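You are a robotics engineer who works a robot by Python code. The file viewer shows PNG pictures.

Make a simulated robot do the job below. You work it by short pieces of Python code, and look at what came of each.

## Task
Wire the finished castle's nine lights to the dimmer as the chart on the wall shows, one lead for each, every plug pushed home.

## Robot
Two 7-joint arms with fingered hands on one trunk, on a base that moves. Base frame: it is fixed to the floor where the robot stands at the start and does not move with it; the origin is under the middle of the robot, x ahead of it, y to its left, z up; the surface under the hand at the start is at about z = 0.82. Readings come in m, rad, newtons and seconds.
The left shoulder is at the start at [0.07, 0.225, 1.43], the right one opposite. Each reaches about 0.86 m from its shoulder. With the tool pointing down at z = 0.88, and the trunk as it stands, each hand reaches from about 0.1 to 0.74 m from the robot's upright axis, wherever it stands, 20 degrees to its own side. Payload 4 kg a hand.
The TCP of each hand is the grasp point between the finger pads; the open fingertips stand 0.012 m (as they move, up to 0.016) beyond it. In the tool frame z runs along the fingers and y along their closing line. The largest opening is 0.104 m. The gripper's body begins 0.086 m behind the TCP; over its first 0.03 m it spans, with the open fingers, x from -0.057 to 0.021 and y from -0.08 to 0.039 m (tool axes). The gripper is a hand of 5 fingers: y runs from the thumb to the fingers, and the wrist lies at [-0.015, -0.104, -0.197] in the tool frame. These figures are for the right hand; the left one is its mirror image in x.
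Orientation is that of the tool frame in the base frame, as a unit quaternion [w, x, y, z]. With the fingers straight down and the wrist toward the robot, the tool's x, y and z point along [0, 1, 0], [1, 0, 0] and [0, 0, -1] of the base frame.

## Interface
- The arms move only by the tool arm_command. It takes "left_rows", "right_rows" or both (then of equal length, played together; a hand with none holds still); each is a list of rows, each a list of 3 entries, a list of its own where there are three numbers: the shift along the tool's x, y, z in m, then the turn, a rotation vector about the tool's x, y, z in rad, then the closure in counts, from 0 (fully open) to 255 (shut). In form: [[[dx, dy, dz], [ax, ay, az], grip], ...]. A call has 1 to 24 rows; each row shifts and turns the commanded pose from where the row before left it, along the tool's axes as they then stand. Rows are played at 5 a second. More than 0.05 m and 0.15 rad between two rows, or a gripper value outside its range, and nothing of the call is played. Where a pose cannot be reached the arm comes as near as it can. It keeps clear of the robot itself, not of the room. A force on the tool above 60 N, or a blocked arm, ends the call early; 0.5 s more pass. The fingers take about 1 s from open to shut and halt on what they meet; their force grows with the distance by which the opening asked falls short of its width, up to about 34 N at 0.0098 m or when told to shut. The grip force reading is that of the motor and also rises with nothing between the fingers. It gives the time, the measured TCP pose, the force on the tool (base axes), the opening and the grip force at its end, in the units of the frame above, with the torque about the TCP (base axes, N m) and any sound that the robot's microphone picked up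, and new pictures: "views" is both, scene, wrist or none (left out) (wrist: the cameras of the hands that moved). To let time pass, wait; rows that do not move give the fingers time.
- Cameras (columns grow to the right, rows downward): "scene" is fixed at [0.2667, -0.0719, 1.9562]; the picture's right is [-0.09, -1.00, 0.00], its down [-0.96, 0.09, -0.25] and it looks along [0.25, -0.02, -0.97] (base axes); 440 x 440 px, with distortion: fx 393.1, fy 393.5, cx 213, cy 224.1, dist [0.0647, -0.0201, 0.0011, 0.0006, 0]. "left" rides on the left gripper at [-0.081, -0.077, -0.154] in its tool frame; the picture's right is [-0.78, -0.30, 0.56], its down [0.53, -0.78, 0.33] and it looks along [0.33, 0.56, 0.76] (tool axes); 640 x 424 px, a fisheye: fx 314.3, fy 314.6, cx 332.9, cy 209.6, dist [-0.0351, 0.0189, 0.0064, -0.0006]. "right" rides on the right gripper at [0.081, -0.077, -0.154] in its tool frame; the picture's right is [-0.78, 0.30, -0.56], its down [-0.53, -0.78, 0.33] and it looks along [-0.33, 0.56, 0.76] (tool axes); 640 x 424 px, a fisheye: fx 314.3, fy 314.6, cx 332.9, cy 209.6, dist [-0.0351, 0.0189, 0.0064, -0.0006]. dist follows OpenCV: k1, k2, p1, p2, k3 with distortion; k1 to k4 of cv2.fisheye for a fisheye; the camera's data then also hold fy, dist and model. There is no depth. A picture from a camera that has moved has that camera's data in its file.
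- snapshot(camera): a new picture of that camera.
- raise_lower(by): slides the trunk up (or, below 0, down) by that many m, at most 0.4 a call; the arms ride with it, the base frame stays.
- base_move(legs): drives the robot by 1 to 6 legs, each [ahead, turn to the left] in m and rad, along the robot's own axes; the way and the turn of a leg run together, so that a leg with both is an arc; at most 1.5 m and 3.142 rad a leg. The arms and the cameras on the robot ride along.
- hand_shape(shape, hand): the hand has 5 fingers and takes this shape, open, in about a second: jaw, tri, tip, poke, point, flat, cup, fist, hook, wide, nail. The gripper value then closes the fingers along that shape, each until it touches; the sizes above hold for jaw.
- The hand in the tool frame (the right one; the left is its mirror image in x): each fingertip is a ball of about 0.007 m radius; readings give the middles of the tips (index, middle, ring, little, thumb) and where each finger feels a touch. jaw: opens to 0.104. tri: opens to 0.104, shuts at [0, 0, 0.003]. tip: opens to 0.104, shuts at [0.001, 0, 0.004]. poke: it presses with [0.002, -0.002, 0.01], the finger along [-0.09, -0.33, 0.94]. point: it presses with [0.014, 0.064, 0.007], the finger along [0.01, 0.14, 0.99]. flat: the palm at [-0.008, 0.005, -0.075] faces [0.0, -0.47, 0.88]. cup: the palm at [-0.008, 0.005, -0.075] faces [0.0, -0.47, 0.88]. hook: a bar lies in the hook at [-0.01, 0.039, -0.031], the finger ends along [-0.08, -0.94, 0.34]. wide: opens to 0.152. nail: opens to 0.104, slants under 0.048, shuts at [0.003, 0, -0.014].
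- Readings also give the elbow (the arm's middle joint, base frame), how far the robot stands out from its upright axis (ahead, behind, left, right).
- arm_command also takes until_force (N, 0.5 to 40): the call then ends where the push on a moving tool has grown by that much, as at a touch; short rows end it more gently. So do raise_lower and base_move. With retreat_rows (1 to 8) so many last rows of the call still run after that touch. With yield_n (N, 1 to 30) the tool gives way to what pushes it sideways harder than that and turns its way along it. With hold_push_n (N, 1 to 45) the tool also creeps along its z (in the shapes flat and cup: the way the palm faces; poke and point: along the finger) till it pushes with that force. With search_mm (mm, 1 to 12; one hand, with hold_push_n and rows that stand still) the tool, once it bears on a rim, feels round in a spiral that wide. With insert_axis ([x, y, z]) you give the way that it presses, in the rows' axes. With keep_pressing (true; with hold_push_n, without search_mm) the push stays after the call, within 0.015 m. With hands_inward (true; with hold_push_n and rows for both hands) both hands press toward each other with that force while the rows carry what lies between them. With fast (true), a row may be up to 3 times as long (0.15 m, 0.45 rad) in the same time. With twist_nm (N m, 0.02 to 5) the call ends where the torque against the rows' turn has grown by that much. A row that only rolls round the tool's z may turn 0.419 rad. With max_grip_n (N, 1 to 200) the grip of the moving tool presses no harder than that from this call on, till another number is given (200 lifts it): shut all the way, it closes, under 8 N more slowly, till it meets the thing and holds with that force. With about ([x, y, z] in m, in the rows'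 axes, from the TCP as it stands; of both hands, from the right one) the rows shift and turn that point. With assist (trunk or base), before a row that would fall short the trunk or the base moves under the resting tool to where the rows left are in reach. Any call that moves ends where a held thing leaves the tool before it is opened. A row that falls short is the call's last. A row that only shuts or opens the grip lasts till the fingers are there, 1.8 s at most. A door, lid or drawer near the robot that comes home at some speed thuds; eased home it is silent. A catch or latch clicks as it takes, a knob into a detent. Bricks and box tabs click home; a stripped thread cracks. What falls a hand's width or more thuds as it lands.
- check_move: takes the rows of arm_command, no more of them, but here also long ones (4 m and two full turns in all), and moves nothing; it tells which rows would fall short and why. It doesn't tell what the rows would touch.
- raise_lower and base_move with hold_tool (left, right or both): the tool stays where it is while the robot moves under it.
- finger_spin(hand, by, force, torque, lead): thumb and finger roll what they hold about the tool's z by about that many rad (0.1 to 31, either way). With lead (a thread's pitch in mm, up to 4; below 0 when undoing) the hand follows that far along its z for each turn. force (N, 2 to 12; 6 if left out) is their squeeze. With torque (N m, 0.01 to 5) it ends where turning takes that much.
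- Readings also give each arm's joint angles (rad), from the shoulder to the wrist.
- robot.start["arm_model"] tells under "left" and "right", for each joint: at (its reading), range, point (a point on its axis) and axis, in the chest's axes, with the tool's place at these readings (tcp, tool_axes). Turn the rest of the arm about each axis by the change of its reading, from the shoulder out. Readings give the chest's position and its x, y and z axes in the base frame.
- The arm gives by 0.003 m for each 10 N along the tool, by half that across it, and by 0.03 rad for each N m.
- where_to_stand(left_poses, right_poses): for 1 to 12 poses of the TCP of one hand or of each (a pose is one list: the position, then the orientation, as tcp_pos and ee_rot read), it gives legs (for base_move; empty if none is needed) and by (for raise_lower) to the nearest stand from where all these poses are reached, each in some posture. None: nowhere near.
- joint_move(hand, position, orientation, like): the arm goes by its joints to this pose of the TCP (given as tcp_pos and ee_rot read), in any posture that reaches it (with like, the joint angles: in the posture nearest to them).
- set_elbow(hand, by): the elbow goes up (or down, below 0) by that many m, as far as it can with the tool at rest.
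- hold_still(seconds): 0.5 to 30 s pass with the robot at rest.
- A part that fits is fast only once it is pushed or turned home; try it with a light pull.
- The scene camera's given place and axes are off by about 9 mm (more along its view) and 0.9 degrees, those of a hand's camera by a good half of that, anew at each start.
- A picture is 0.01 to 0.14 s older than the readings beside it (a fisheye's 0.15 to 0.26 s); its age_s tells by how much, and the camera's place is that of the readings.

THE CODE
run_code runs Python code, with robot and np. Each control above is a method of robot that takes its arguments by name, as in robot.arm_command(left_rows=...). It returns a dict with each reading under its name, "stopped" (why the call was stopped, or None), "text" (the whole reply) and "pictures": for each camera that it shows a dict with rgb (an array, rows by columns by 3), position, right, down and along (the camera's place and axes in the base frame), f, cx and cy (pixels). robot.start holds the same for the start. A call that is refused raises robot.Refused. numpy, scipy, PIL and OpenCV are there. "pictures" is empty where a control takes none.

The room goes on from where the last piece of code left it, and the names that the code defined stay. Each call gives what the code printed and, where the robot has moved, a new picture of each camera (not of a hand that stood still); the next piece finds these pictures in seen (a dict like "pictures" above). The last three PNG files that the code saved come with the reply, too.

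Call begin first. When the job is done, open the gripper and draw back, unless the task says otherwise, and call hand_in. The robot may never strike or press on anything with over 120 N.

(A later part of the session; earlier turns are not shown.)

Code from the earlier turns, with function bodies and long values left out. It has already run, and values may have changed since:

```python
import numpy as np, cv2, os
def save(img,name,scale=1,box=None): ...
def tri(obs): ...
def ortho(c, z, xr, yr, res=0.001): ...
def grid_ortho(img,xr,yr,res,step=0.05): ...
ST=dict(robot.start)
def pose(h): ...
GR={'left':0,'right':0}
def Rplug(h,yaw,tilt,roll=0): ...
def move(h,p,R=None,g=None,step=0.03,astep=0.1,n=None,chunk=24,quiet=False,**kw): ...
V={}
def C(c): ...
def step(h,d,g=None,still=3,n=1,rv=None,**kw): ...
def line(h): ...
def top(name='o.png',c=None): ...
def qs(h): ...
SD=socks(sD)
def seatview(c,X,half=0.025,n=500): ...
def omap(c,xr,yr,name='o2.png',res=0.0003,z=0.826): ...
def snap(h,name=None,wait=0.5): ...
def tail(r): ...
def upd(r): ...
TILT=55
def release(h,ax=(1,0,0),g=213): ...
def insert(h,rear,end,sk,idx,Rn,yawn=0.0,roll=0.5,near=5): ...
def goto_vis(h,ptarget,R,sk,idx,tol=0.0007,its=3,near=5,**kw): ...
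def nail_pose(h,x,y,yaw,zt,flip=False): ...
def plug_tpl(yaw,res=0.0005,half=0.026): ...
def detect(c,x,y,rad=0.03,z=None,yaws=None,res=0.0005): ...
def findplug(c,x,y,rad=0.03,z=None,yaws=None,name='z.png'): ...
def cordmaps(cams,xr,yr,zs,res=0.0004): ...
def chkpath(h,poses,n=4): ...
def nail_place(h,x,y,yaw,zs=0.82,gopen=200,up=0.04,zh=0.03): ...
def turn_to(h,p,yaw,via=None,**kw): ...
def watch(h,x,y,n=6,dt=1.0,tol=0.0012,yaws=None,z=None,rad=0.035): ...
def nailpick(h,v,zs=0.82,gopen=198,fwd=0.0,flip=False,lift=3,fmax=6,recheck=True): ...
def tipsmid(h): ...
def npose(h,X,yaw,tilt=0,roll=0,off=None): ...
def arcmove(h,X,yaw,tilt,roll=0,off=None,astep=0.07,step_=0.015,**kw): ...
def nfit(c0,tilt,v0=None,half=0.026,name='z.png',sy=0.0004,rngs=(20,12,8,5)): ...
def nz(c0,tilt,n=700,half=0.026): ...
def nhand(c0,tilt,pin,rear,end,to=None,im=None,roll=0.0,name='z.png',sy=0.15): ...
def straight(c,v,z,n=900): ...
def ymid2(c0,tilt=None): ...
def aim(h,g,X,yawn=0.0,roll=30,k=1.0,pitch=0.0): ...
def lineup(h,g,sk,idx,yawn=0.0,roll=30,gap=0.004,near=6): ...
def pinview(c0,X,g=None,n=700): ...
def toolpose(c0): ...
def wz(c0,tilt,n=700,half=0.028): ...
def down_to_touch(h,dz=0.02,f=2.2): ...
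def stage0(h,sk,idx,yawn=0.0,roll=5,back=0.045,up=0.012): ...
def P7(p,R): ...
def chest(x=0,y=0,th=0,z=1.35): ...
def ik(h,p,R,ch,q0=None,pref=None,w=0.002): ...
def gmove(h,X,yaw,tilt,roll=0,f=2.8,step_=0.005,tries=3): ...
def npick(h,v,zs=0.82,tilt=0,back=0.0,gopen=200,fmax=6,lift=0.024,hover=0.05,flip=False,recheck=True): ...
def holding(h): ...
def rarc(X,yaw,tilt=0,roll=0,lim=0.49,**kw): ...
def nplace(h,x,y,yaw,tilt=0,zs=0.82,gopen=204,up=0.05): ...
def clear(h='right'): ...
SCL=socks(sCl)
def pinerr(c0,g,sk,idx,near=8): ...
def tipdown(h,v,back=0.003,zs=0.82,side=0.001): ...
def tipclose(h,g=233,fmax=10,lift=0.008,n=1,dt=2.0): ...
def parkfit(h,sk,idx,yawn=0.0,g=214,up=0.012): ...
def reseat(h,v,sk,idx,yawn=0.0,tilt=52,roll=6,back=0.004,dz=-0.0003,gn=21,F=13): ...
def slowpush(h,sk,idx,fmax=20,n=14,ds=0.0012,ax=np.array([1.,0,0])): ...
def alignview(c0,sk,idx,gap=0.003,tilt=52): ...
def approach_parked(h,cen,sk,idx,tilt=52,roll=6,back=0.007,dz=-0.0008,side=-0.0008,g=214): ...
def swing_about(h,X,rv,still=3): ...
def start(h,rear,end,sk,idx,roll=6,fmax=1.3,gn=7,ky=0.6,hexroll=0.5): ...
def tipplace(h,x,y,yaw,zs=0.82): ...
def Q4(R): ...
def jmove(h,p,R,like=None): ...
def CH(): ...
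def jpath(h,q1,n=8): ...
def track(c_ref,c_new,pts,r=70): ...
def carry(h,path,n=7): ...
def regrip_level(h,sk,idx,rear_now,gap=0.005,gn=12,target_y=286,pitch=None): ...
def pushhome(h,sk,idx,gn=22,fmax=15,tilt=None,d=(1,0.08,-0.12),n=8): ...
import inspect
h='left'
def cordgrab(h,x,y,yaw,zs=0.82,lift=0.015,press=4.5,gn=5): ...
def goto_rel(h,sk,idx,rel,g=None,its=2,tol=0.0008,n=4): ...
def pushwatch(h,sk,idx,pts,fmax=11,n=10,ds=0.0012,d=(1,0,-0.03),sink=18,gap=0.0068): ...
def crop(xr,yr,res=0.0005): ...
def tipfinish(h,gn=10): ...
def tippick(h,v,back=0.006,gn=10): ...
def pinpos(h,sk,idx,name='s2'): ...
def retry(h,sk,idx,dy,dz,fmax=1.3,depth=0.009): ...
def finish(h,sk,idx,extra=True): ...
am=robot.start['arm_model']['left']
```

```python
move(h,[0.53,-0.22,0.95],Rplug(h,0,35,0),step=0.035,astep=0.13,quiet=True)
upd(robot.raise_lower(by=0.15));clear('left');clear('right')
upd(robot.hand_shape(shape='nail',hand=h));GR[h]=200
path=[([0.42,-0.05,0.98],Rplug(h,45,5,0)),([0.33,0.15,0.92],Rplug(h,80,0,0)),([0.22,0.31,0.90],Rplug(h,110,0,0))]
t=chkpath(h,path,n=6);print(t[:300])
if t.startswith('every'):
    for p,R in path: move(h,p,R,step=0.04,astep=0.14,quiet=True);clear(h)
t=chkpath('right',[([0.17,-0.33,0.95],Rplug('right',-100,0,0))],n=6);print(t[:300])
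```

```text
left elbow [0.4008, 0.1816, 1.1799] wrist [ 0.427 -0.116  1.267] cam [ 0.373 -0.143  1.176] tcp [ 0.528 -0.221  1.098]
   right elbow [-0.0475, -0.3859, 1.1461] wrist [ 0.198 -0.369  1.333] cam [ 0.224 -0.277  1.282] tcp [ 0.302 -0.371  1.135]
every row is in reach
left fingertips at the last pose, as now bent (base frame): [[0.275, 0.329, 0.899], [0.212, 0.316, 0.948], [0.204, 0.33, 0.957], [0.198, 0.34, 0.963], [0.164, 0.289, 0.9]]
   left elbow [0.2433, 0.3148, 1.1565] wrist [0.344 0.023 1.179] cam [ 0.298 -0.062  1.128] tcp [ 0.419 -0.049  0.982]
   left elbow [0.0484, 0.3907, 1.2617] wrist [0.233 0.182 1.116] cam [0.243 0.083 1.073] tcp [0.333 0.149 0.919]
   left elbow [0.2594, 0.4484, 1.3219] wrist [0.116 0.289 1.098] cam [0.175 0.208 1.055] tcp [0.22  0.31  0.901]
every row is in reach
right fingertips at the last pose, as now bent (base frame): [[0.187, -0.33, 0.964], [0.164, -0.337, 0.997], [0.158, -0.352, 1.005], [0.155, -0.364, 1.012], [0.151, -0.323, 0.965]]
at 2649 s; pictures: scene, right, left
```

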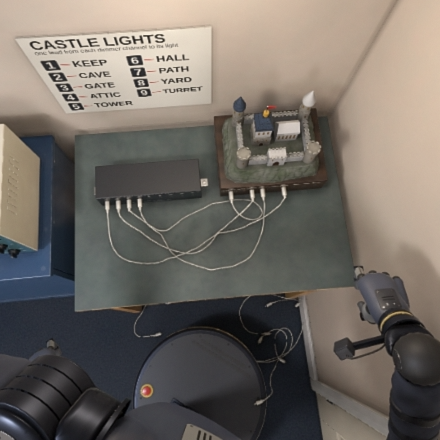

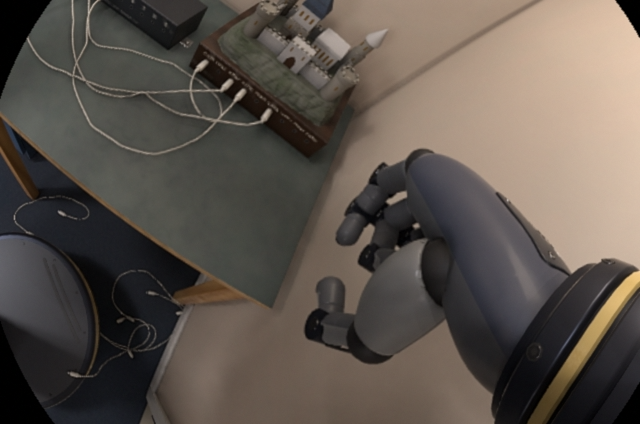

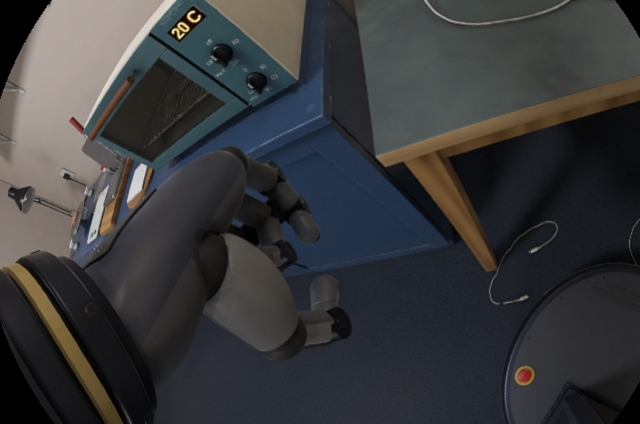

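```python
for p,R in [([0.26,-0.35,1.06],Rplug('right',-92,3,0)),([0.22,-0.33,0.98],Rplug('right',-95,0,0)),([0.18,-0.32,0.90],Rplug('right',-100,0,0)),([0.16,-0.31,0.82],Rplug('right',-100,0,0))]:
    move('right',p,R,step=0.03,quiet=True);clear('right')
    if ST['right_elbow'][1]<-0.415 or ST['short'] or ST['stopped']: print('halt');break
```

```text
   right elbow [-0.1267, -0.3493, 1.1318] wrist [ 0.156 -0.351  1.257] cam [ 0.185 -0.259  1.208] tcp [ 0.259 -0.35   1.059]
   right elbow [-0.1899, -0.3073, 1.1397] wrist [ 0.116 -0.332  1.178] cam [ 0.152 -0.239  1.136] tcp [ 0.221 -0.327  0.982]
   right elbow [-0.2251, -0.2688, 1.1457] wrist [ 0.073 -0.32   1.098] cam [ 0.117 -0.23   1.056] tcp [ 0.179 -0.322  0.901]
   right elbow [-0.2247, -0.2533, 1.1423] wrist [ 0.056 -0.307  1.017] cam [ 0.099 -0.217  0.974] tcp [ 0.161 -0.31   0.82 ]
at 2657 s; pictures: scene, right
```

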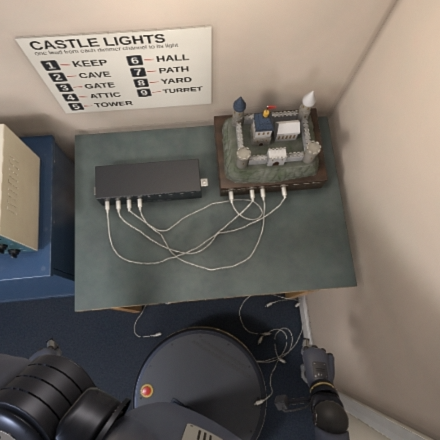

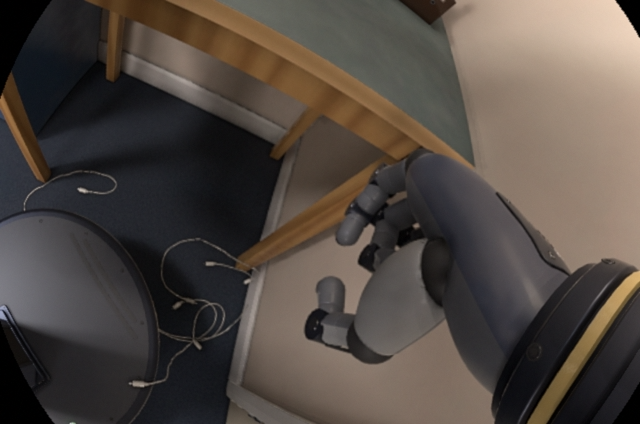

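```python
V['R_hi']=snap('right');V['L_hi']=snap('left',wait=0)
move(h,[0.2,0.33,0.80],Rplug(h,110,0,0),step=0.03,quiet=True);clear(h)
upd(robot.raise_lower(by=-0.4));clear('left');clear('right');print(ST['chest position'])
cr=snap('right','R1');cl=snap('left','L1',wait=0)
def fmap(c,xr,yr,name='o2.png',res=0.0006,z=0.004,g=0.05):
    im=ortho(C(c),z,xr,yr,res);im=np.clip(255*(im/255.)**0.7,0,255).astype(np.uint8)
    im=grid_ortho(im,xr,yr,res,g);save(im,name);return im
fmap(cr,(-0.1,0.52),(-0.55,-0.1),'o.png');fmap(cl,(0.1,0.55),(-0.05,0.4),'o2.png')
```

```text
left elbow [0.2086, 0.4274, 1.2609] wrist [0.096 0.308 0.998] cam [0.155 0.227 0.954] tcp [0.198 0.33  0.8  ]
   left elbow [0.2083, 0.4253, 0.8616] wrist [0.097 0.307 0.599] cam [0.155 0.226 0.556] tcp [0.198 0.329 0.402]
   right elbow [-0.2241, -0.2495, 0.7426] wrist [ 0.055 -0.307  0.618] cam [ 0.098 -0.217  0.575] tcp [ 0.16  -0.31   0.421]
[0.0001, 0.0012, 1.0331]
at 2670 s; pictures: scene, right, left, o.png, o2.png
```

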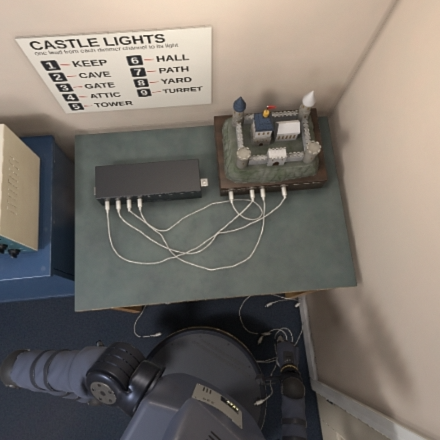

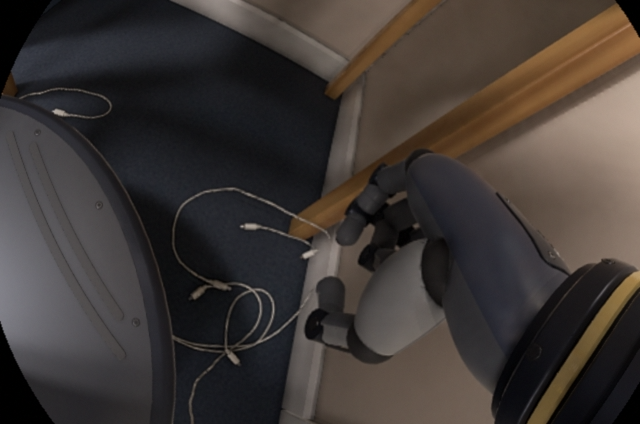

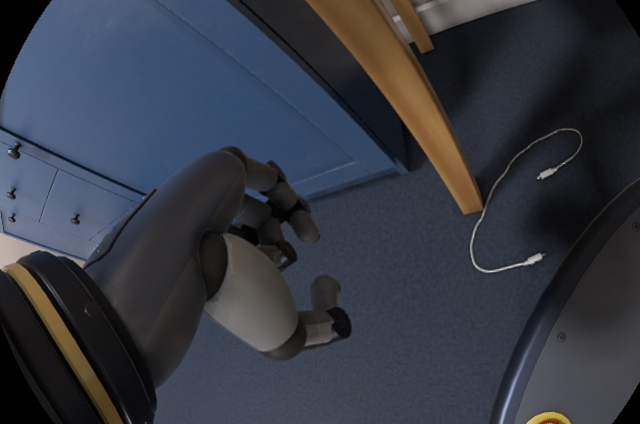

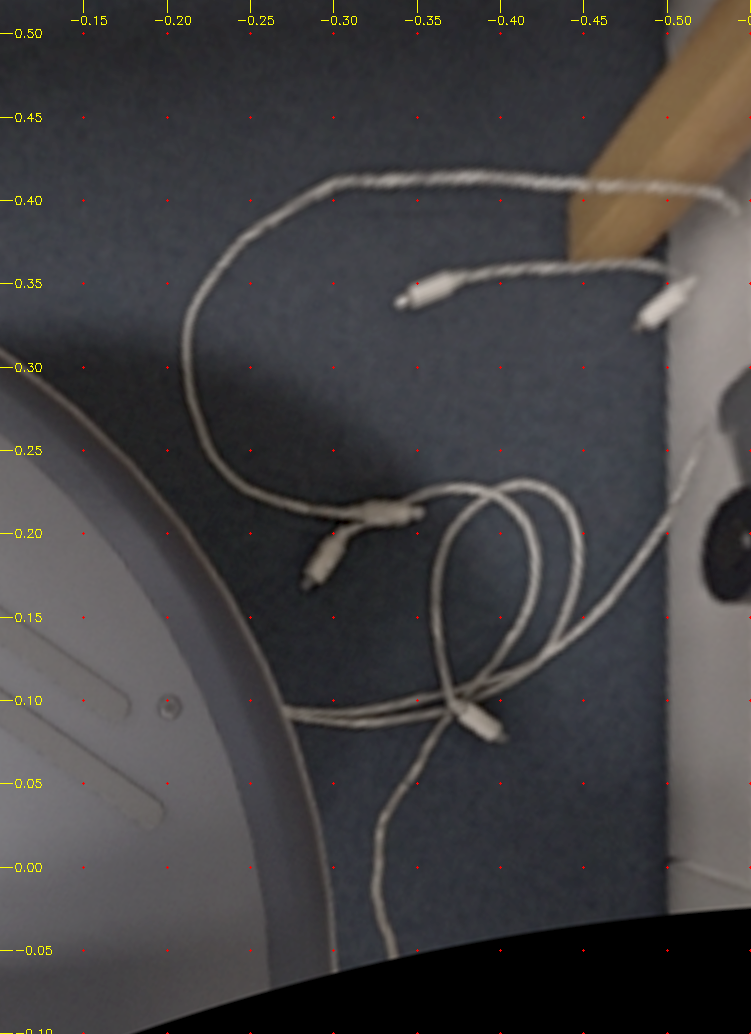

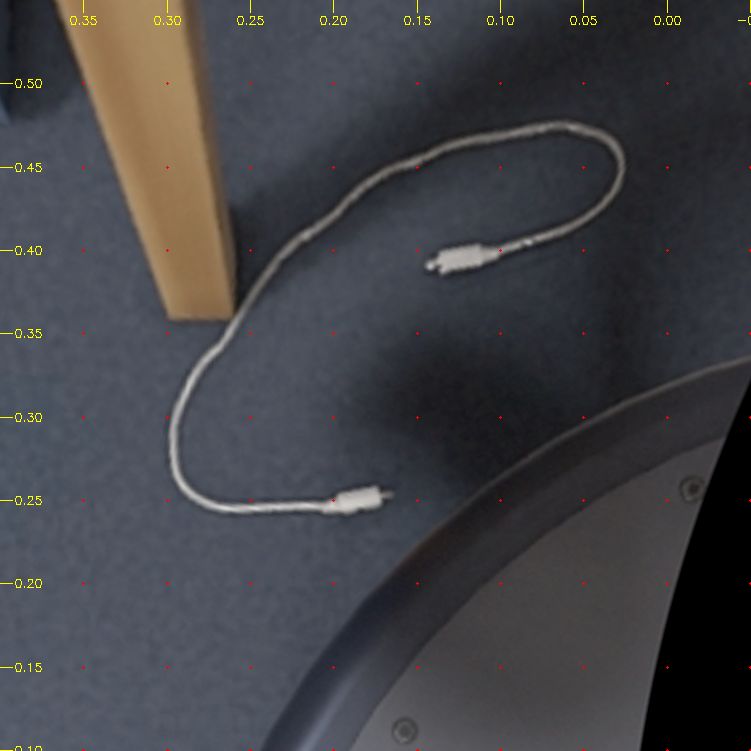

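```python
cs=snap('scene',wait=0)
print('button',tri([(C(V['L_hi']),(525,376)),(C(cs),(147,391))]))
print('screw',tri([(C(V['L_hi']),(556,330)),(C(cl),(561,337))]))
path=[([0.21,0.16,0.42],Rplug(h,100,0,0)),([0.385,0.12,0.42],Rplug(h,100,0,0))]
t=chkpath(h,path,n=6);print(t[:300])
if t.startswith('every'):
    for p,R in path: move(h,p,R,step=0.03,quiet=True,until_force=None) if False else move(h,p,R,step=0.025,quiet=True);clear(h)
```

```text
button (array([0.0505, 0.2027, 0.3159]), [array([ 0.2, -1. ]), array([-0.1,  0.6])])
screw (array([ 0.0884,  0.0678, -0.4796]), [array([-6. ,  4.2]), array([ 8.9, -6.2])])
every row is in reach
left fingertips at the last pose, as now bent (base frame): [[0.404, 0.121, 0.433], [0.379, 0.128, 0.466], [0.373, 0.143, 0.475], [0.37, 0.155, 0.481], [0.366, 0.115, 0.434]]
   left elbow [0.1859, 0.3846, 0.8088] wrist [0.102 0.156 0.615] cam [0.145 0.066 0.572] tcp [0.208 0.16  0.419]
   left elbow [0.2765, 0.3649, 0.8016] wrist [0.281 0.118 0.619] cam [0.324 0.028 0.576] tcp [0.386 0.12  0.422]
at 2677 s; pictures: scene, left
```

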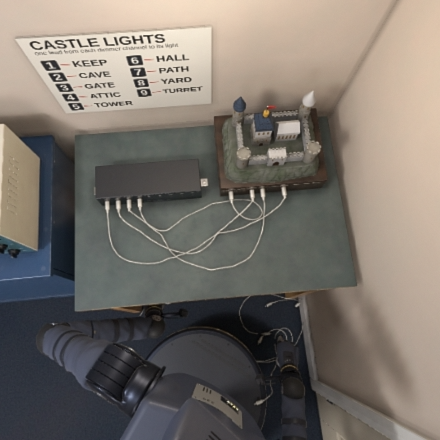

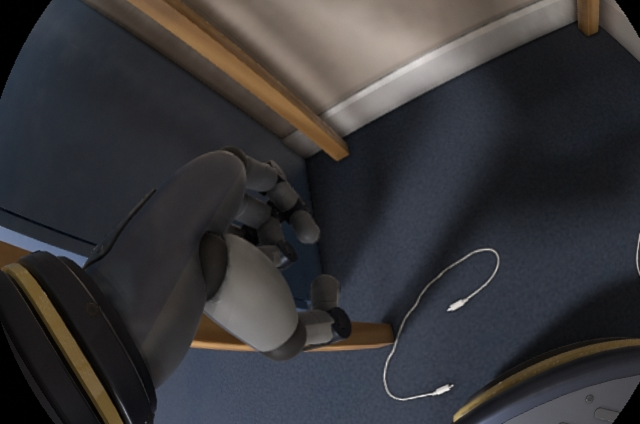

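```python
move(h,[0.395,0.12,0.27],Rplug(h,100,0,0),step=0.025,quiet=True);clear(h)
upd(robot.raise_lower(by=-0.17,hold_tool='right'));clear(h);clear('right');print(ST['chest position'])
c,d,still=watch(h,0.395,0.123,n=2,z=0.0065)
vE=np.array([d[1],d[2],0.0065,np.radians(d[3]),0,0])
for dz in (0,):
    p,R=npose(h,[d[1],d[2],0.0],d[3],0) if False else (np.array([d[1],d[2],-0.012]),Rplug(h,d[3],0))
    print(chkpath(h,[(p,R)],n=8)[:500])
fmap(c,(0.3,0.52),(0.0,0.25),res=0.0004,g=0.02)
```

```text
left elbow [0.2471, 0.269, 0.7334] wrist [0.29  0.116 0.465] cam [0.334 0.027 0.422] tcp [0.394 0.12  0.267]
   left elbow [0.2479, 0.2675, 0.5637] wrist [0.289 0.117 0.296] cam [0.333 0.027 0.253] tcp [0.393 0.12  0.098]
   right elbow [-0.2539, -0.2662, 0.5923] wrist [ 0.055 -0.307  0.619] cam [ 0.098 -0.217  0.576] tcp [ 0.16  -0.31   0.422]
[-0.0008, 0.0006, 0.8642]
  t 2686 match 0.93 0.3935 0.1275 96
  t 2688 match 0.93 0.3935 0.1275 96
left hand would fall short: row 5, 6, 7, 8 (row 5: the arm is stretched; short by 0.004 m and 0.0 rad; the last pose is in reach with the trunk moved by -0.1 m; with assist the robot looks for a place from which the rows are in reach)
left fingertips at the last pose, as now bent (base frame): [[0.414, 0.127, 0.003], [0.39, 0.136, 0.036], [0.385, 0.151, 0.045], [0.383, 0.163, 0.051], [0.376, 0.124, 0.004]]
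at 2689 s; pictures: scene, left, o2.png
```

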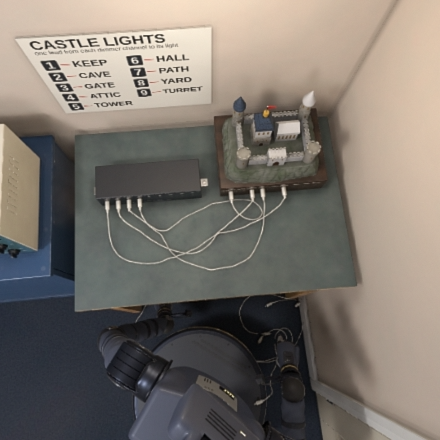

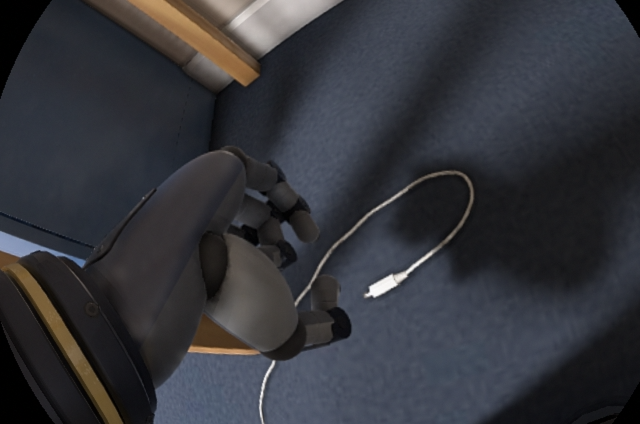

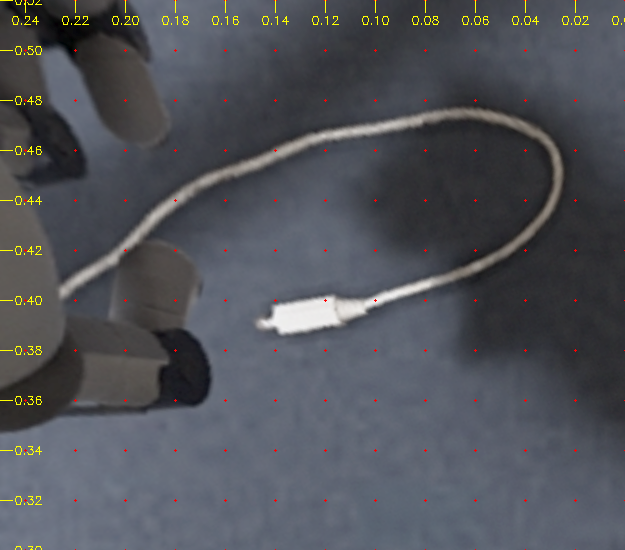

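```python
upd(robot.raise_lower(by=-0.10,hold_tool='both'));clear(h);clear('right');print(ST['chest position'])
print(chkpath(h,[(np.array([d[1],d[2],-0.012]),Rplug(h,d[3],0))],n=8)[:400])
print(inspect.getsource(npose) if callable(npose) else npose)
```

```text
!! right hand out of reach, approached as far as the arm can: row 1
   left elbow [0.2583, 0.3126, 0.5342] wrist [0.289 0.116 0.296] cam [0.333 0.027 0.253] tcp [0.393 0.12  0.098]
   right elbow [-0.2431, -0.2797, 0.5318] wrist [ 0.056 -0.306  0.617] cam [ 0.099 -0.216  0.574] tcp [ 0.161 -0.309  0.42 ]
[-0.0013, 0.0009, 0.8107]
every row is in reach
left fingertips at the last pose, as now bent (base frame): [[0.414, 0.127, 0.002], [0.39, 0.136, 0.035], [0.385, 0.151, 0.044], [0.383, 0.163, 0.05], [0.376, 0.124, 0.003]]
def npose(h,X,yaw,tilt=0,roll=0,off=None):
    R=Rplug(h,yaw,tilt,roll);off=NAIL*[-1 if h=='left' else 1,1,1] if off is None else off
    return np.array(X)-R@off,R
at 2693 s; pictures: scene
```

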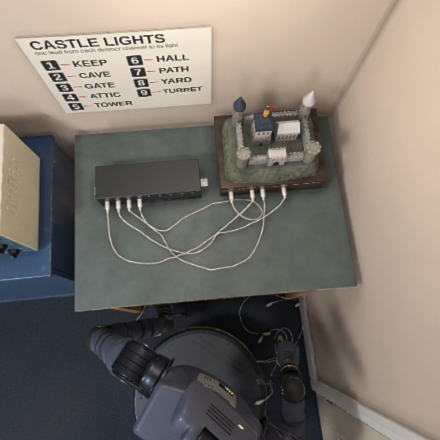

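```python
ok=npick(h,vE,zs=0.0,hover=0.05,lift=0.03);print(ok);clear(h)
```

```text
recheck [ 0.8114  0.394   0.126  99.    ]
  p [ 0.3955  0.1286 -0.0068] F [-0.03, 0.21, 1.72] T [0.0, -0.04, 0.03] w 0.0223 gf 0.2 
  touch [[-0.0055, 0.0136, -0.0068], None, None, None, None]
  tips [0.4136 0.1293 0.0069] [0.377  0.1239 0.0075] out [0.367, 0.27, 0.392, 0.439]
  p [ 0.3946  0.1284 -0.0079] F [-0.39, 0.07, 2.56] T [0.03, -0.02, 0.03] w 0.0081 gf 6.2 
  p [0.394  0.1296 0.0214] F [-0.03, 0.05, 0.05] T [-0.01, 0.06, 0.03] w 0.0069 gf 5.8 
  w 0.0069 gf 5.8 idx [-0.0037, 0.0092, -0.0138] th [-0.0025, -0.0127, -0.0147] touch [[-0.0036, 0.004, -0.0138], None, None, None, [-0.0025, -0.0067, -0.0146]] F [-0.03, 0.05, 0.05]
True
   left elbow [0.2434, 0.2532, 0.4994] wrist [0.288 0.128 0.218] cam [0.33  0.038 0.175] tcp [0.394 0.13  0.021]
at 2709 s; pictures: scene, left, n.png
```

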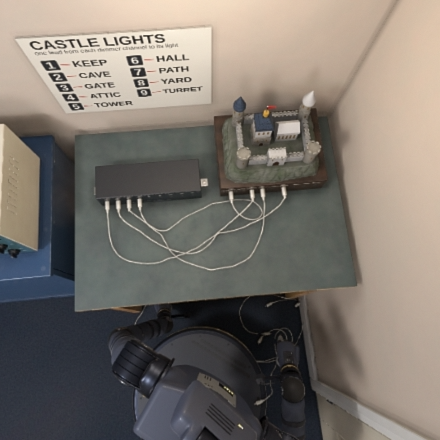

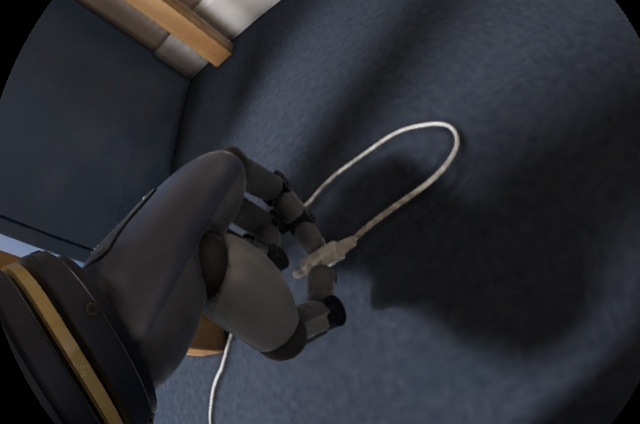

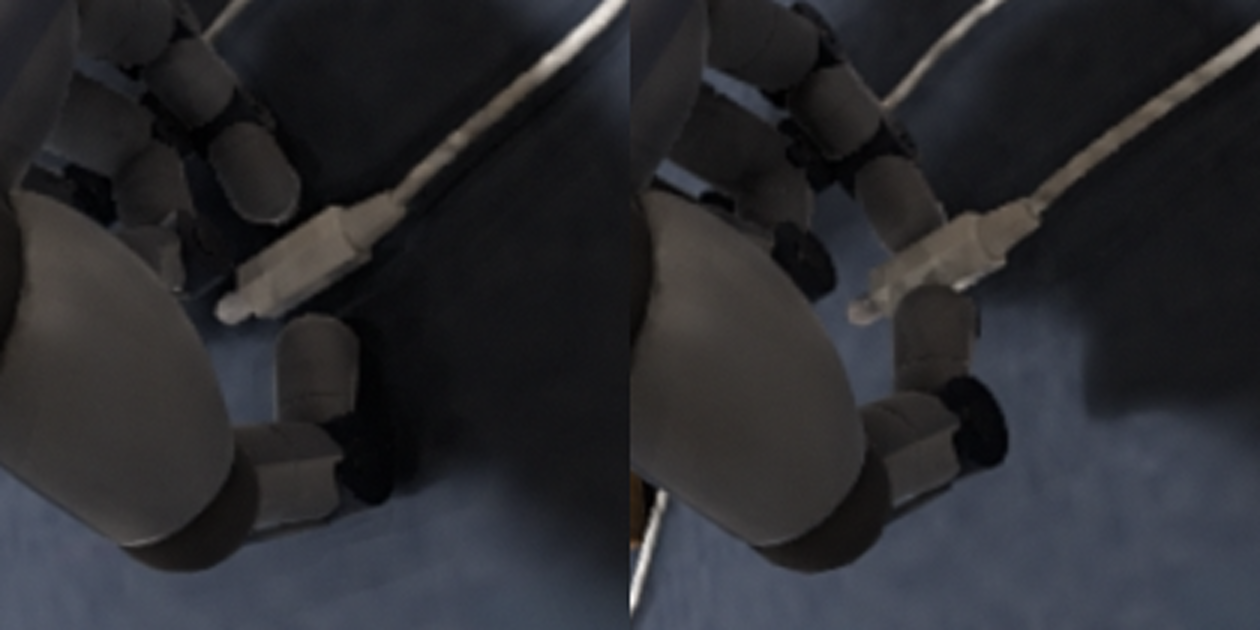

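```python
upd(robot.raise_lower(by=0.15,hold_tool='right'));clear(h)
upd(robot.raise_lower(by=0.21));clear(h);clear('right');print(holding(h))
for p,R in [([0.24,0.15,0.385],Rplug(h,100,0,0)),([0.21,0.25,0.385],Rplug(h,100,0,0))]:
    move(h,p,R,step=0.015,quiet=True)
clear(h);print(holding(h))
if holding(h):
    upd(robot.raise_lower(by=0.265));clear(h);clear('right');print(holding(h),ST['chest position'])
path=[([0.22,0.22,0.90],Rplug(h,95,0,0)),([0.30,0.0,0.96],Rplug(h,70,0,0)),([0.33,-0.22,1.15],Rplug(h,50,0,0)),([0.36,-0.26,1.46],Rplug(h,50,0,0)),([0.52,-0.33,1.46],Rplug(h,40,0,0))]
print(chkpath(h,path,n=4)[:400])
```

```text
left elbow [0.2459, 0.2535, 0.6487] wrist [0.289 0.128 0.369] cam [0.331 0.038 0.326] tcp [0.395 0.13  0.172]
   left elbow [0.2452, 0.2514, 0.8594] wrist [0.289 0.127 0.577] cam [0.331 0.036 0.534] tcp [0.394 0.128 0.38 ]
   right elbow [-0.2468, -0.2524, 0.8869] wrist [ 0.056 -0.306  0.825] cam [ 0.098 -0.216  0.781] tcp [ 0.16  -0.309  0.628]
True
   left elbow [0.1609, 0.3089, 0.8799] wrist [0.105 0.247 0.583] cam [0.148 0.157 0.539] tcp [0.209 0.251 0.385]
True
   left elbow [0.1616, 0.307, 1.1458] wrist [0.105 0.247 0.846] cam [0.148 0.157 0.802] tcp [0.209 0.25  0.648]
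   right elbow [-0.2446, -0.2574, 1.1523] wrist [ 0.056 -0.307  1.09 ] cam [ 0.099 -0.217  1.046] tcp [ 0.161 -0.311  0.892]
True [-0.0008, 0.0008, 1.4325]
every row is in reach
left fingertips at the last pose, as now bent (base frame): [[0.524, -0.336, 1.477], [0.525, -0.319, 1.521], [0.537, -0.307, 1.528], [0.545, -0.298, 1.533], [0.51, -0.319, 1.478]]
at 2727 s; pictures: scene, right, left
```

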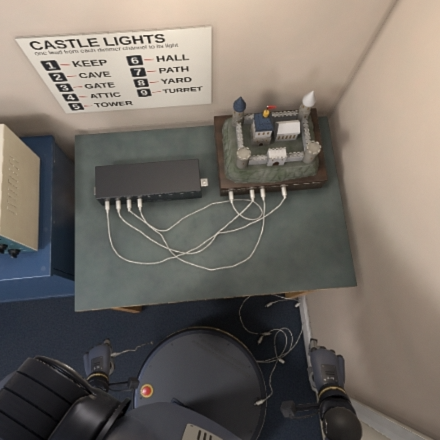

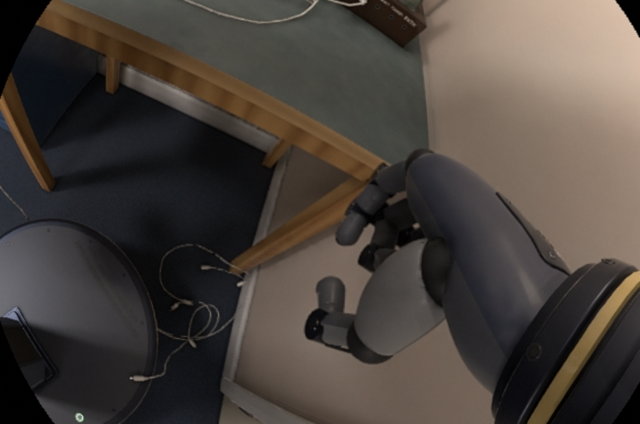

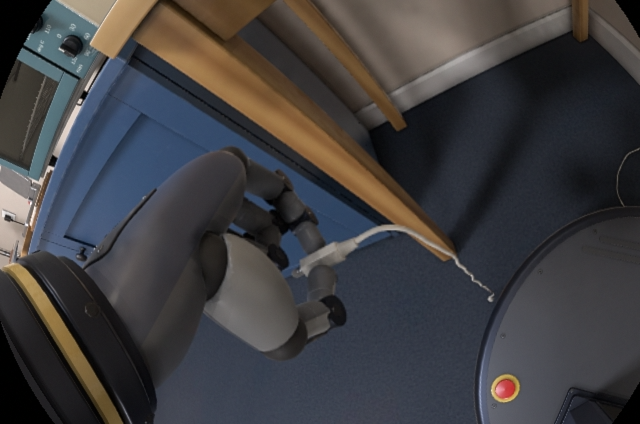

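```python
path=[([0.22,0.23,0.92],Rplug(h,95,0,0)),([0.29,0.0,0.98],Rplug(h,70,0,0)),([0.31,-0.2,1.15],Rplug(h,50,0,0)),([0.33,-0.25,1.47],Rplug(h,50,0,0))]
t=chkpath(h,path,n=5);print(t[:300])
if t.startswith('every'):
    for p,R in path:
        move(h,p,R,step=0.02,astep=0.08,quiet=True);clear(h)
        if ST['stopped'] or not holding(h): break
cl=snap(h,wait=1.5);cr=snap('right',wait=0);cs=snap('scene',wait=0)
```

```text
left hand would fall short: row 12, 13, 14, 15, 16, 17, 18, 19, 20 (row 12: the arm would meet the robot's body; short by 0.05 m and 0.07 rad; another posture of the arm reaches the last pose; with assist the robot looks for a place from which the rows are in reach)
left fingertips at the last pose,
at 2733 s; pictures: scene
```

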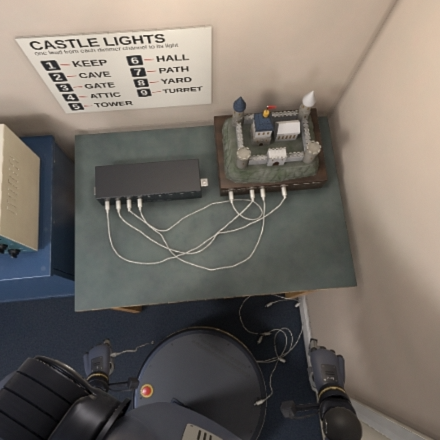

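```python
path=[([0.22,0.22,0.90],Rplug(h,95,0,0)),([0.31,0.0,0.95],Rplug(h,70,0,0)),([0.34,-0.22,1.12],Rplug(h,50,0,0)),([0.36,-0.27,1.47],Rplug(h,50,0,0))]
t=chkpath(h,path,n=6);print(t[:300])
if t.startswith('every'):
    for p,R in path:
        move(h,p,R,step=0.02,astep=0.08,quiet=True);clear(h)
        if ST['stopped'] or ST['short'] or not holding(h): break
cl=snap(h,wait=1.5);cr=snap('right',wait=0);cs=snap('scene',wait=0)
save(cr['rgb'],'n.png')
```

```text
every row is in reach
left fingertips at the last pose, as now bent (base frame): [[0.365, -0.276, 1.486], [0.363, -0.259, 1.53], [0.372, -0.245, 1.537], [0.379, -0.235, 1.542], [0.349, -0.26, 1.487]]
   left elbow [0.2357, 0.436, 1.2922] wrist [0.115 0.227 1.099] cam [0.151 0.134 1.056] tcp [0.22  0.221 0.902]
   left elbow [0.2715, 0.3508, 1.1907] wrist [0.216 0.048 1.147] cam [ 0.21  -0.051  1.104] tcp [ 0.31  -0.001  0.95 ]
   left elbow [0.3288, 0.1029, 1.1385] wrist [ 0.267 -0.143  1.318] cam [ 0.226 -0.233  1.275] tcp [ 0.338 -0.221  1.122]
   left elbow [0.4669, 0.0534, 1.5799] wrist [ 0.292 -0.188  1.666] cam [ 0.25  -0.279  1.624] tcp [ 0.362 -0.267  1.47 ]
at 2753 s; pictures: scene, left, n.png
```

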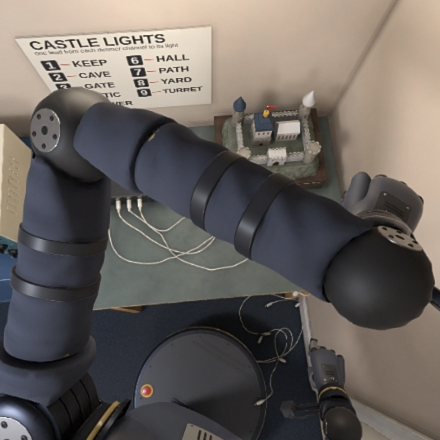

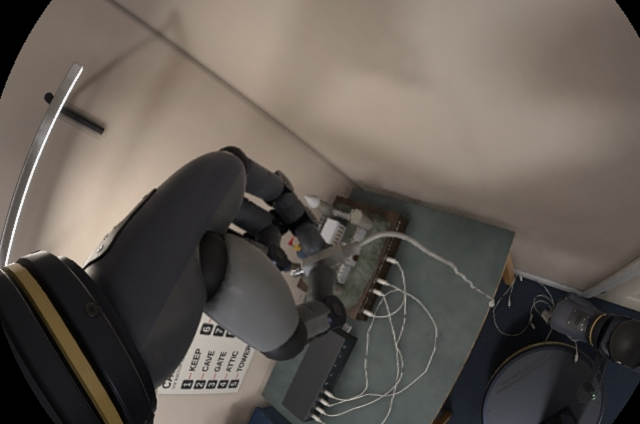

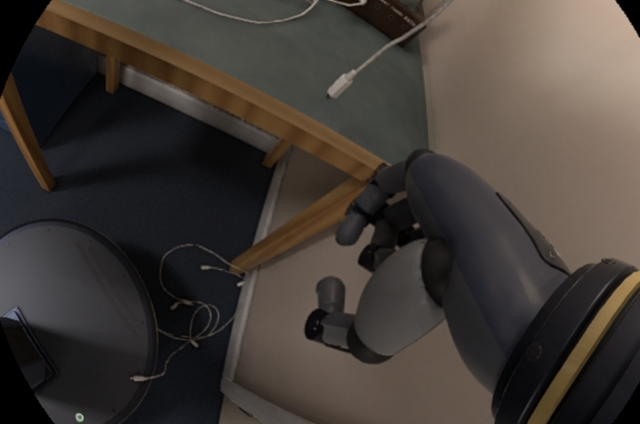

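```python
X,e=tri([(C(cr),(340,85)),(C(cl),(492,302))]);print(X,e)
p,R=pose(h);offE=X-p;print(offE)
tgt=np.array([0.56,-0.37,0.82+0.021+0.02])
P=tgt-offE;print(P);print(chkpath(h,[(P,R)],n=6)[:200])
```

```text
[ 0.329  -0.2993  0.8872] [array([2.1, 1.9]), array([-0.7,  0.9])]
[-0.0327 -0.0323 -0.5823]
[ 0.5927 -0.3377  1.4433]
every row is in reach
left fingertips at the last pose, as now bent (base frame): [[0.597, -0.346, 1.455], [0.596, -0.329, 1.499], [0.605, -0.315, 1.506], [0.612, -0.305, 1.511], [0.581, -0.331, 1.456
at 2756 s; pictures: scene
```

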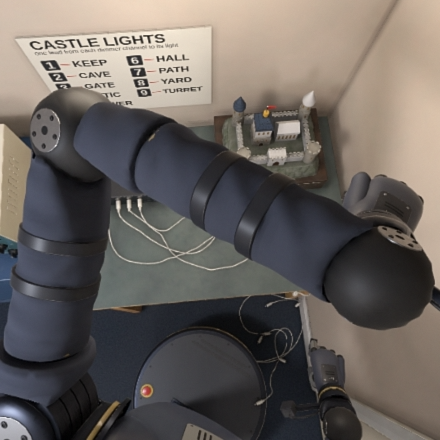

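```python
R50=Rplug(h,50,0,0)
path=[([0.59,-0.345,1.45],R50),([0.59,-0.345,1.432],R50),([0.535,-0.31,1.405],R50),([0.455,-0.245,1.30],R50),([0.42,-0.13,1.13],Rplug(h,45,0,0)),([0.43,-0.02,0.97],Rplug(h,30,0,0)),([0.435,0.05,0.86],Rplug(h,10,0,0))]
t=chkpath(h,path,n=3);print(t[:300])
if t.startswith('every'):
    ims=[]
    for i,(p,R) in enumerate(path):
        move(h,p,R,step=0.014 if i!=2 else 0.008,astep=0.08,quiet=True)
        if i==0: upd(robot.hold_still(seconds=2.5))
        if i in(1,3,5): ims.append(snap(h,wait=0)['rgb'][100:424,300:640])
        if ST['stopped'] or ST['short'] or not holding(h): break
    clear(h);save(np.hstack(ims),'n.png',1.3);top()
```

```text
every row is in reach
left fingertips at the last pose, as now bent (base frame): [[0.429, 0.042, 0.873], [0.439, 0.055, 0.917], [0.456, 0.06, 0.924], [0.467, 0.063, 0.929], [0.426, 0.063, 0.874]]
   left elbow [0.4285, 0.3355, 1.3088] wrist [0.433 0.156 1.055] cam [0.343 0.112 1.012] tcp [0.436 0.05  0.858]
at 2784 s; pictures: scene, left, n.png, o.png
```

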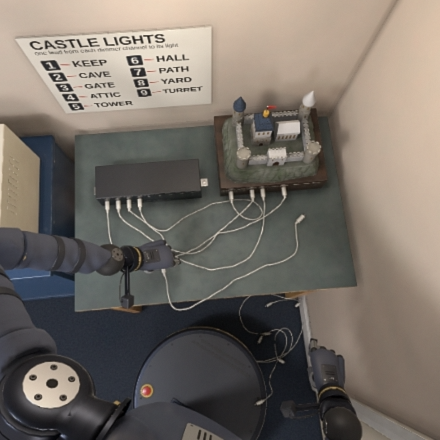

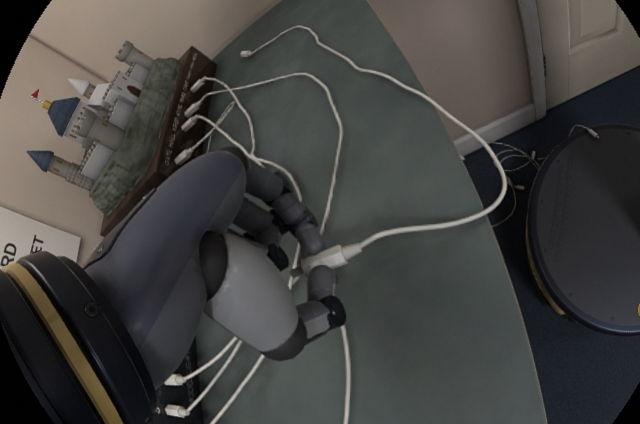

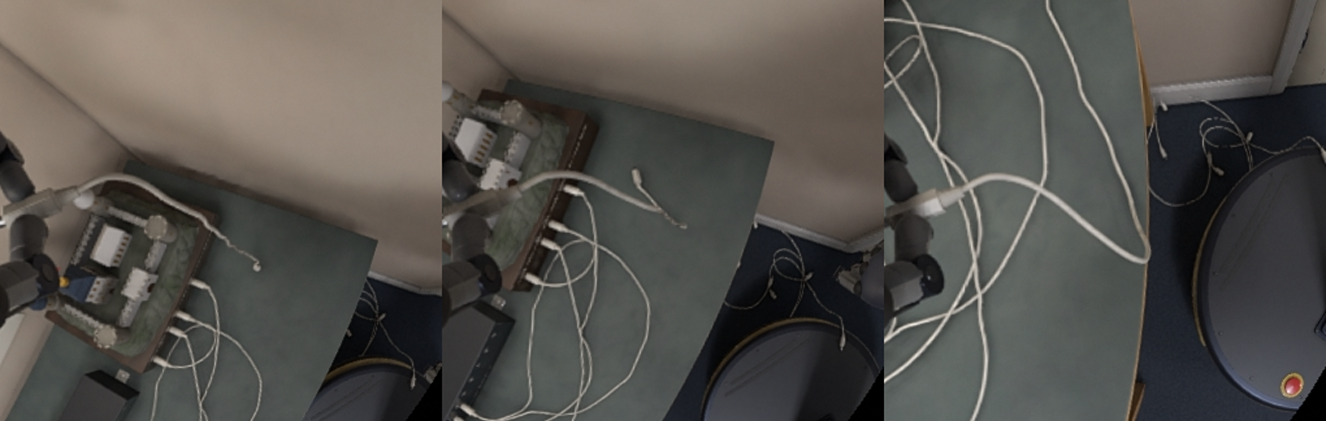

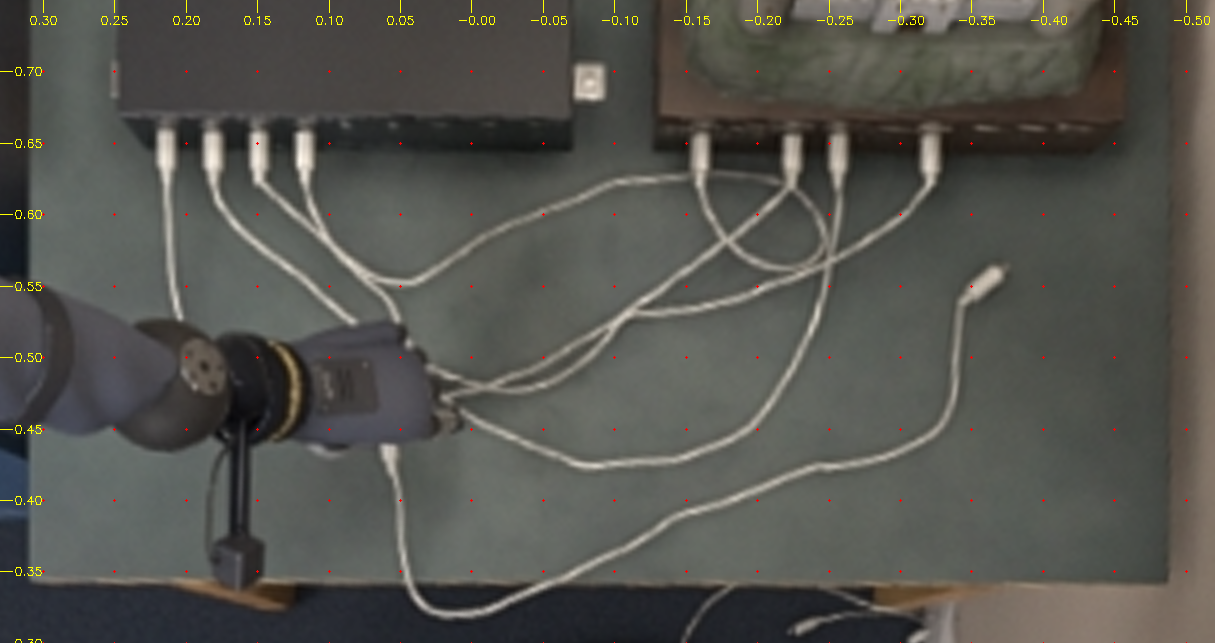

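```python
arcmove(h,[0.535,-0.02,0.865],-5,0,astep=0.08,step_=0.012)
nplace(h,0.535,-0.02,-5,up=0.05)
upd(robot.hand_shape(shape='tip',hand=h));GR[h]=206
move(h,[0.50,-0.005,0.90],Rplug(h,-10,35,10),g=206,step=0.025,astep=0.13);clear(h)
c,d,still=watch(h,0.535,-0.02,n=4)
omap(c,(0.45,0.6),(-0.1,0.06),res=0.0003);top()
```

```text
left t=2805.0 p [ 0.5008 -0.0021  0.9006] F [-0.2 -0.3 -0.8] w 0.0269 gf 1.7 elb [0.4884 0.2423 1.3476] out [0.446, 0.27, 0.56, 0.421] stop None
   left elbow [0.4884, 0.2423, 1.3476] wrist [0.415 0.087 1.086] cam [0.36  0.086 0.993] tcp [ 0.501 -0.002  0.901]
  t 2806 match 0.93 0.5380 -0.0210 -18
  t 2808 match 0.93 0.5375 -0.0215 -18
at 2810 s; pictures: scene, left, o2.png, o.png
```

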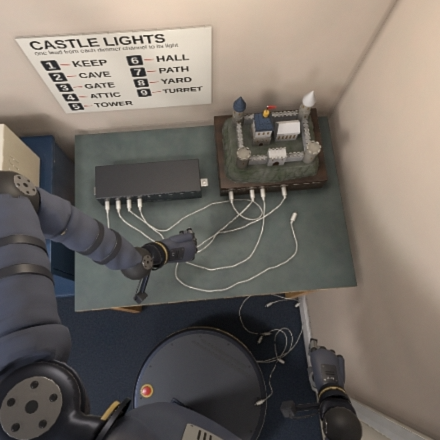

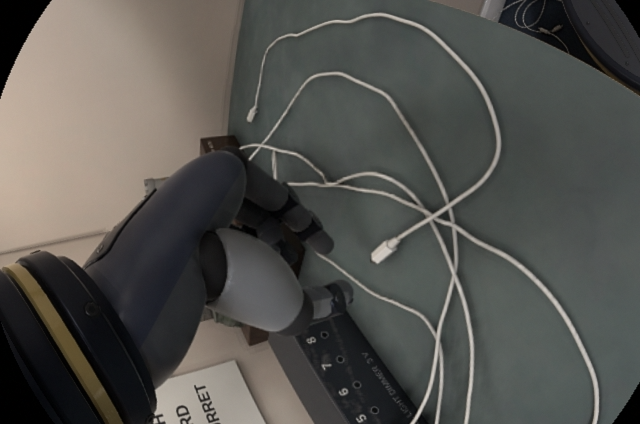

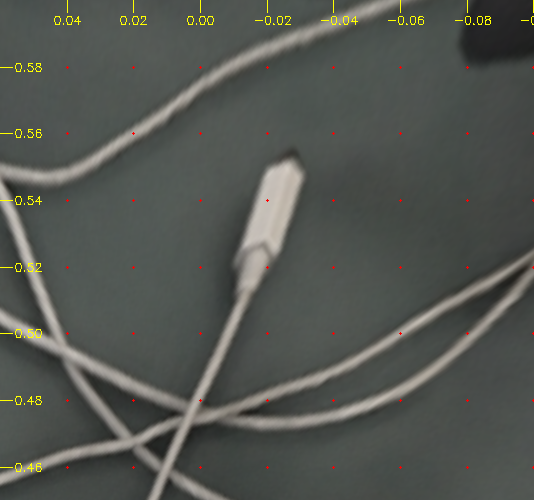

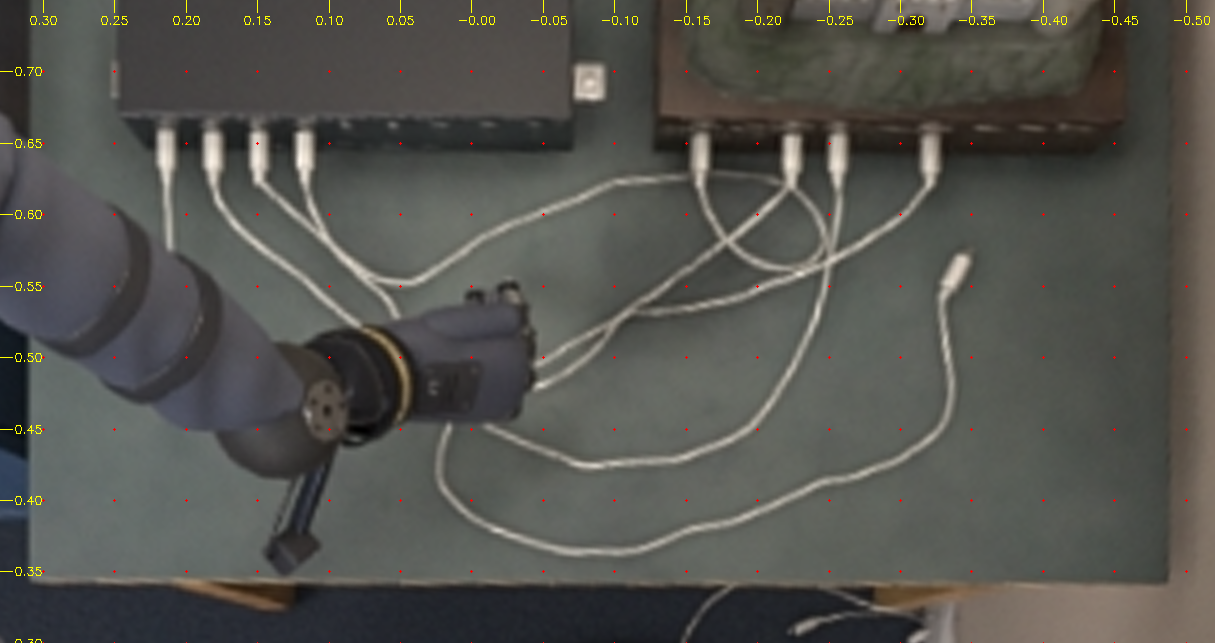

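```python
upd(robot.raise_lower(by=-0.08,hold_tool='left'))
upd(robot.set_elbow(hand=h,by=-0.15));clear(h);print(ST[h+'_joint angles'])
v=np.array([d[1],d[2],0.8265,np.radians(d[3]),0,0])
if tippick(h,v):
    clear(h)
    carry(h,[([0.535,-0.015,0.875],Rplug(h,-12,52,4)),(SD[4]+[-0.058,0,0.014],Rplug(h,0,TILT,5))]);clear(h)
```

```text
left elbow [0.3375, 0.3737, 1.1708] wrist [0.415 0.085 1.086] cam [0.36  0.084 0.992] tcp [ 0.5   -0.004  0.9  ]
[-0.148, 1.018, -0.534, 2.093, 0.354, -0.693, -0.447]
plug [ 0.5347 -0.0209  0.8265] [-18.4   0.   28.6] n [27] med 0.48
  p [ 0.5277 -0.0168  0.8294] F [0.08, 0.12, -0.05] T [-0.02, 0.02, -0.02] w 0.0187 gf 0.0 
  p [ 0.5274 -0.0173  0.8295] F [-0.32, -0.19, 0.84] T [0.02, -0.04, -0.01] w 0.019 gf 0.1 
  p [ 0.5273 -0.0175  0.8291] F [0.48, 0.24, 2.33] T [-0.05, -0.02, -0.01] w 0.0214 gf 6.4 
  tips [ 0.5253 -0.0303  0.8265] [ 0.5338 -0.0045  0.8274] [[-0.0044, 0.0144, 0.0107], None, None, None, [-0.0034, -0.0177, 0.0103]]
  p [ 0.5272 -0.0171  0.829 ] F [0.34, 1.01, 4.73] T [-0.07, -0.03, 0.01] w 0.0194 gf 0.7 
  tips [ 0.5249 -0.0317  0.8273] [ 0.5355 -0.003   0.8285] [[-0.0027, 0.0161, 0.0117], None, None, None, [-0.0029, -0.0203, 0.0122]]
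  p [ 0.5259 -0.0168  0.8303] F [-0.61, -1.26, 5.32] T [-0.08, 0.02, -0.02] w 0.0117 gf 10.4 
  p [ 0.5285 -0.015   0.8387] F [0.19, 0.22, -0.09] T [0.0, 0.0, 0.04] w 0.0098 gf 4.5 
  w 0.0098 gf 4.5 idx [-0.0008, 0.0105, 0.0044] th [0.0007, -0.012, 0.0019] touch [[-0.0009, 0.0046, 0.0045], None, None, None, [-0.001, -0.0062, 0.0032]] F [0.19, 0.22, -0.09]
   left elbow [0.2767, 0.3619, 1.1206] wrist [0.416 0.131 0.964] cam [0.388 0.112 0.861] tcp [ 0.528 -0.015  0.839]
  w 0.0098 gf 4.7 idx [-0.0008, 0.0105, 0.0044] th [0.0, -0.0137, 0.0023] touch [[-0.0022, 0.0046, 0.0036], None, None, None, [-0.0018, -0.0077, 0.0033]] F [-0.09, -0.49, -0.17]
[-0.489, 0.773, -0.11, 1.833, -0.084, -0.244, -0.44]
   left elbow [0.2415, 0.384, 1.1331] wrist [0.428 0.172 1.009] cam [0.408 0.154 0.904] tcp [0.581 0.08  0.875]
at 2839 s; pictures: scene, right, left, f.png, n.png, z.png
```

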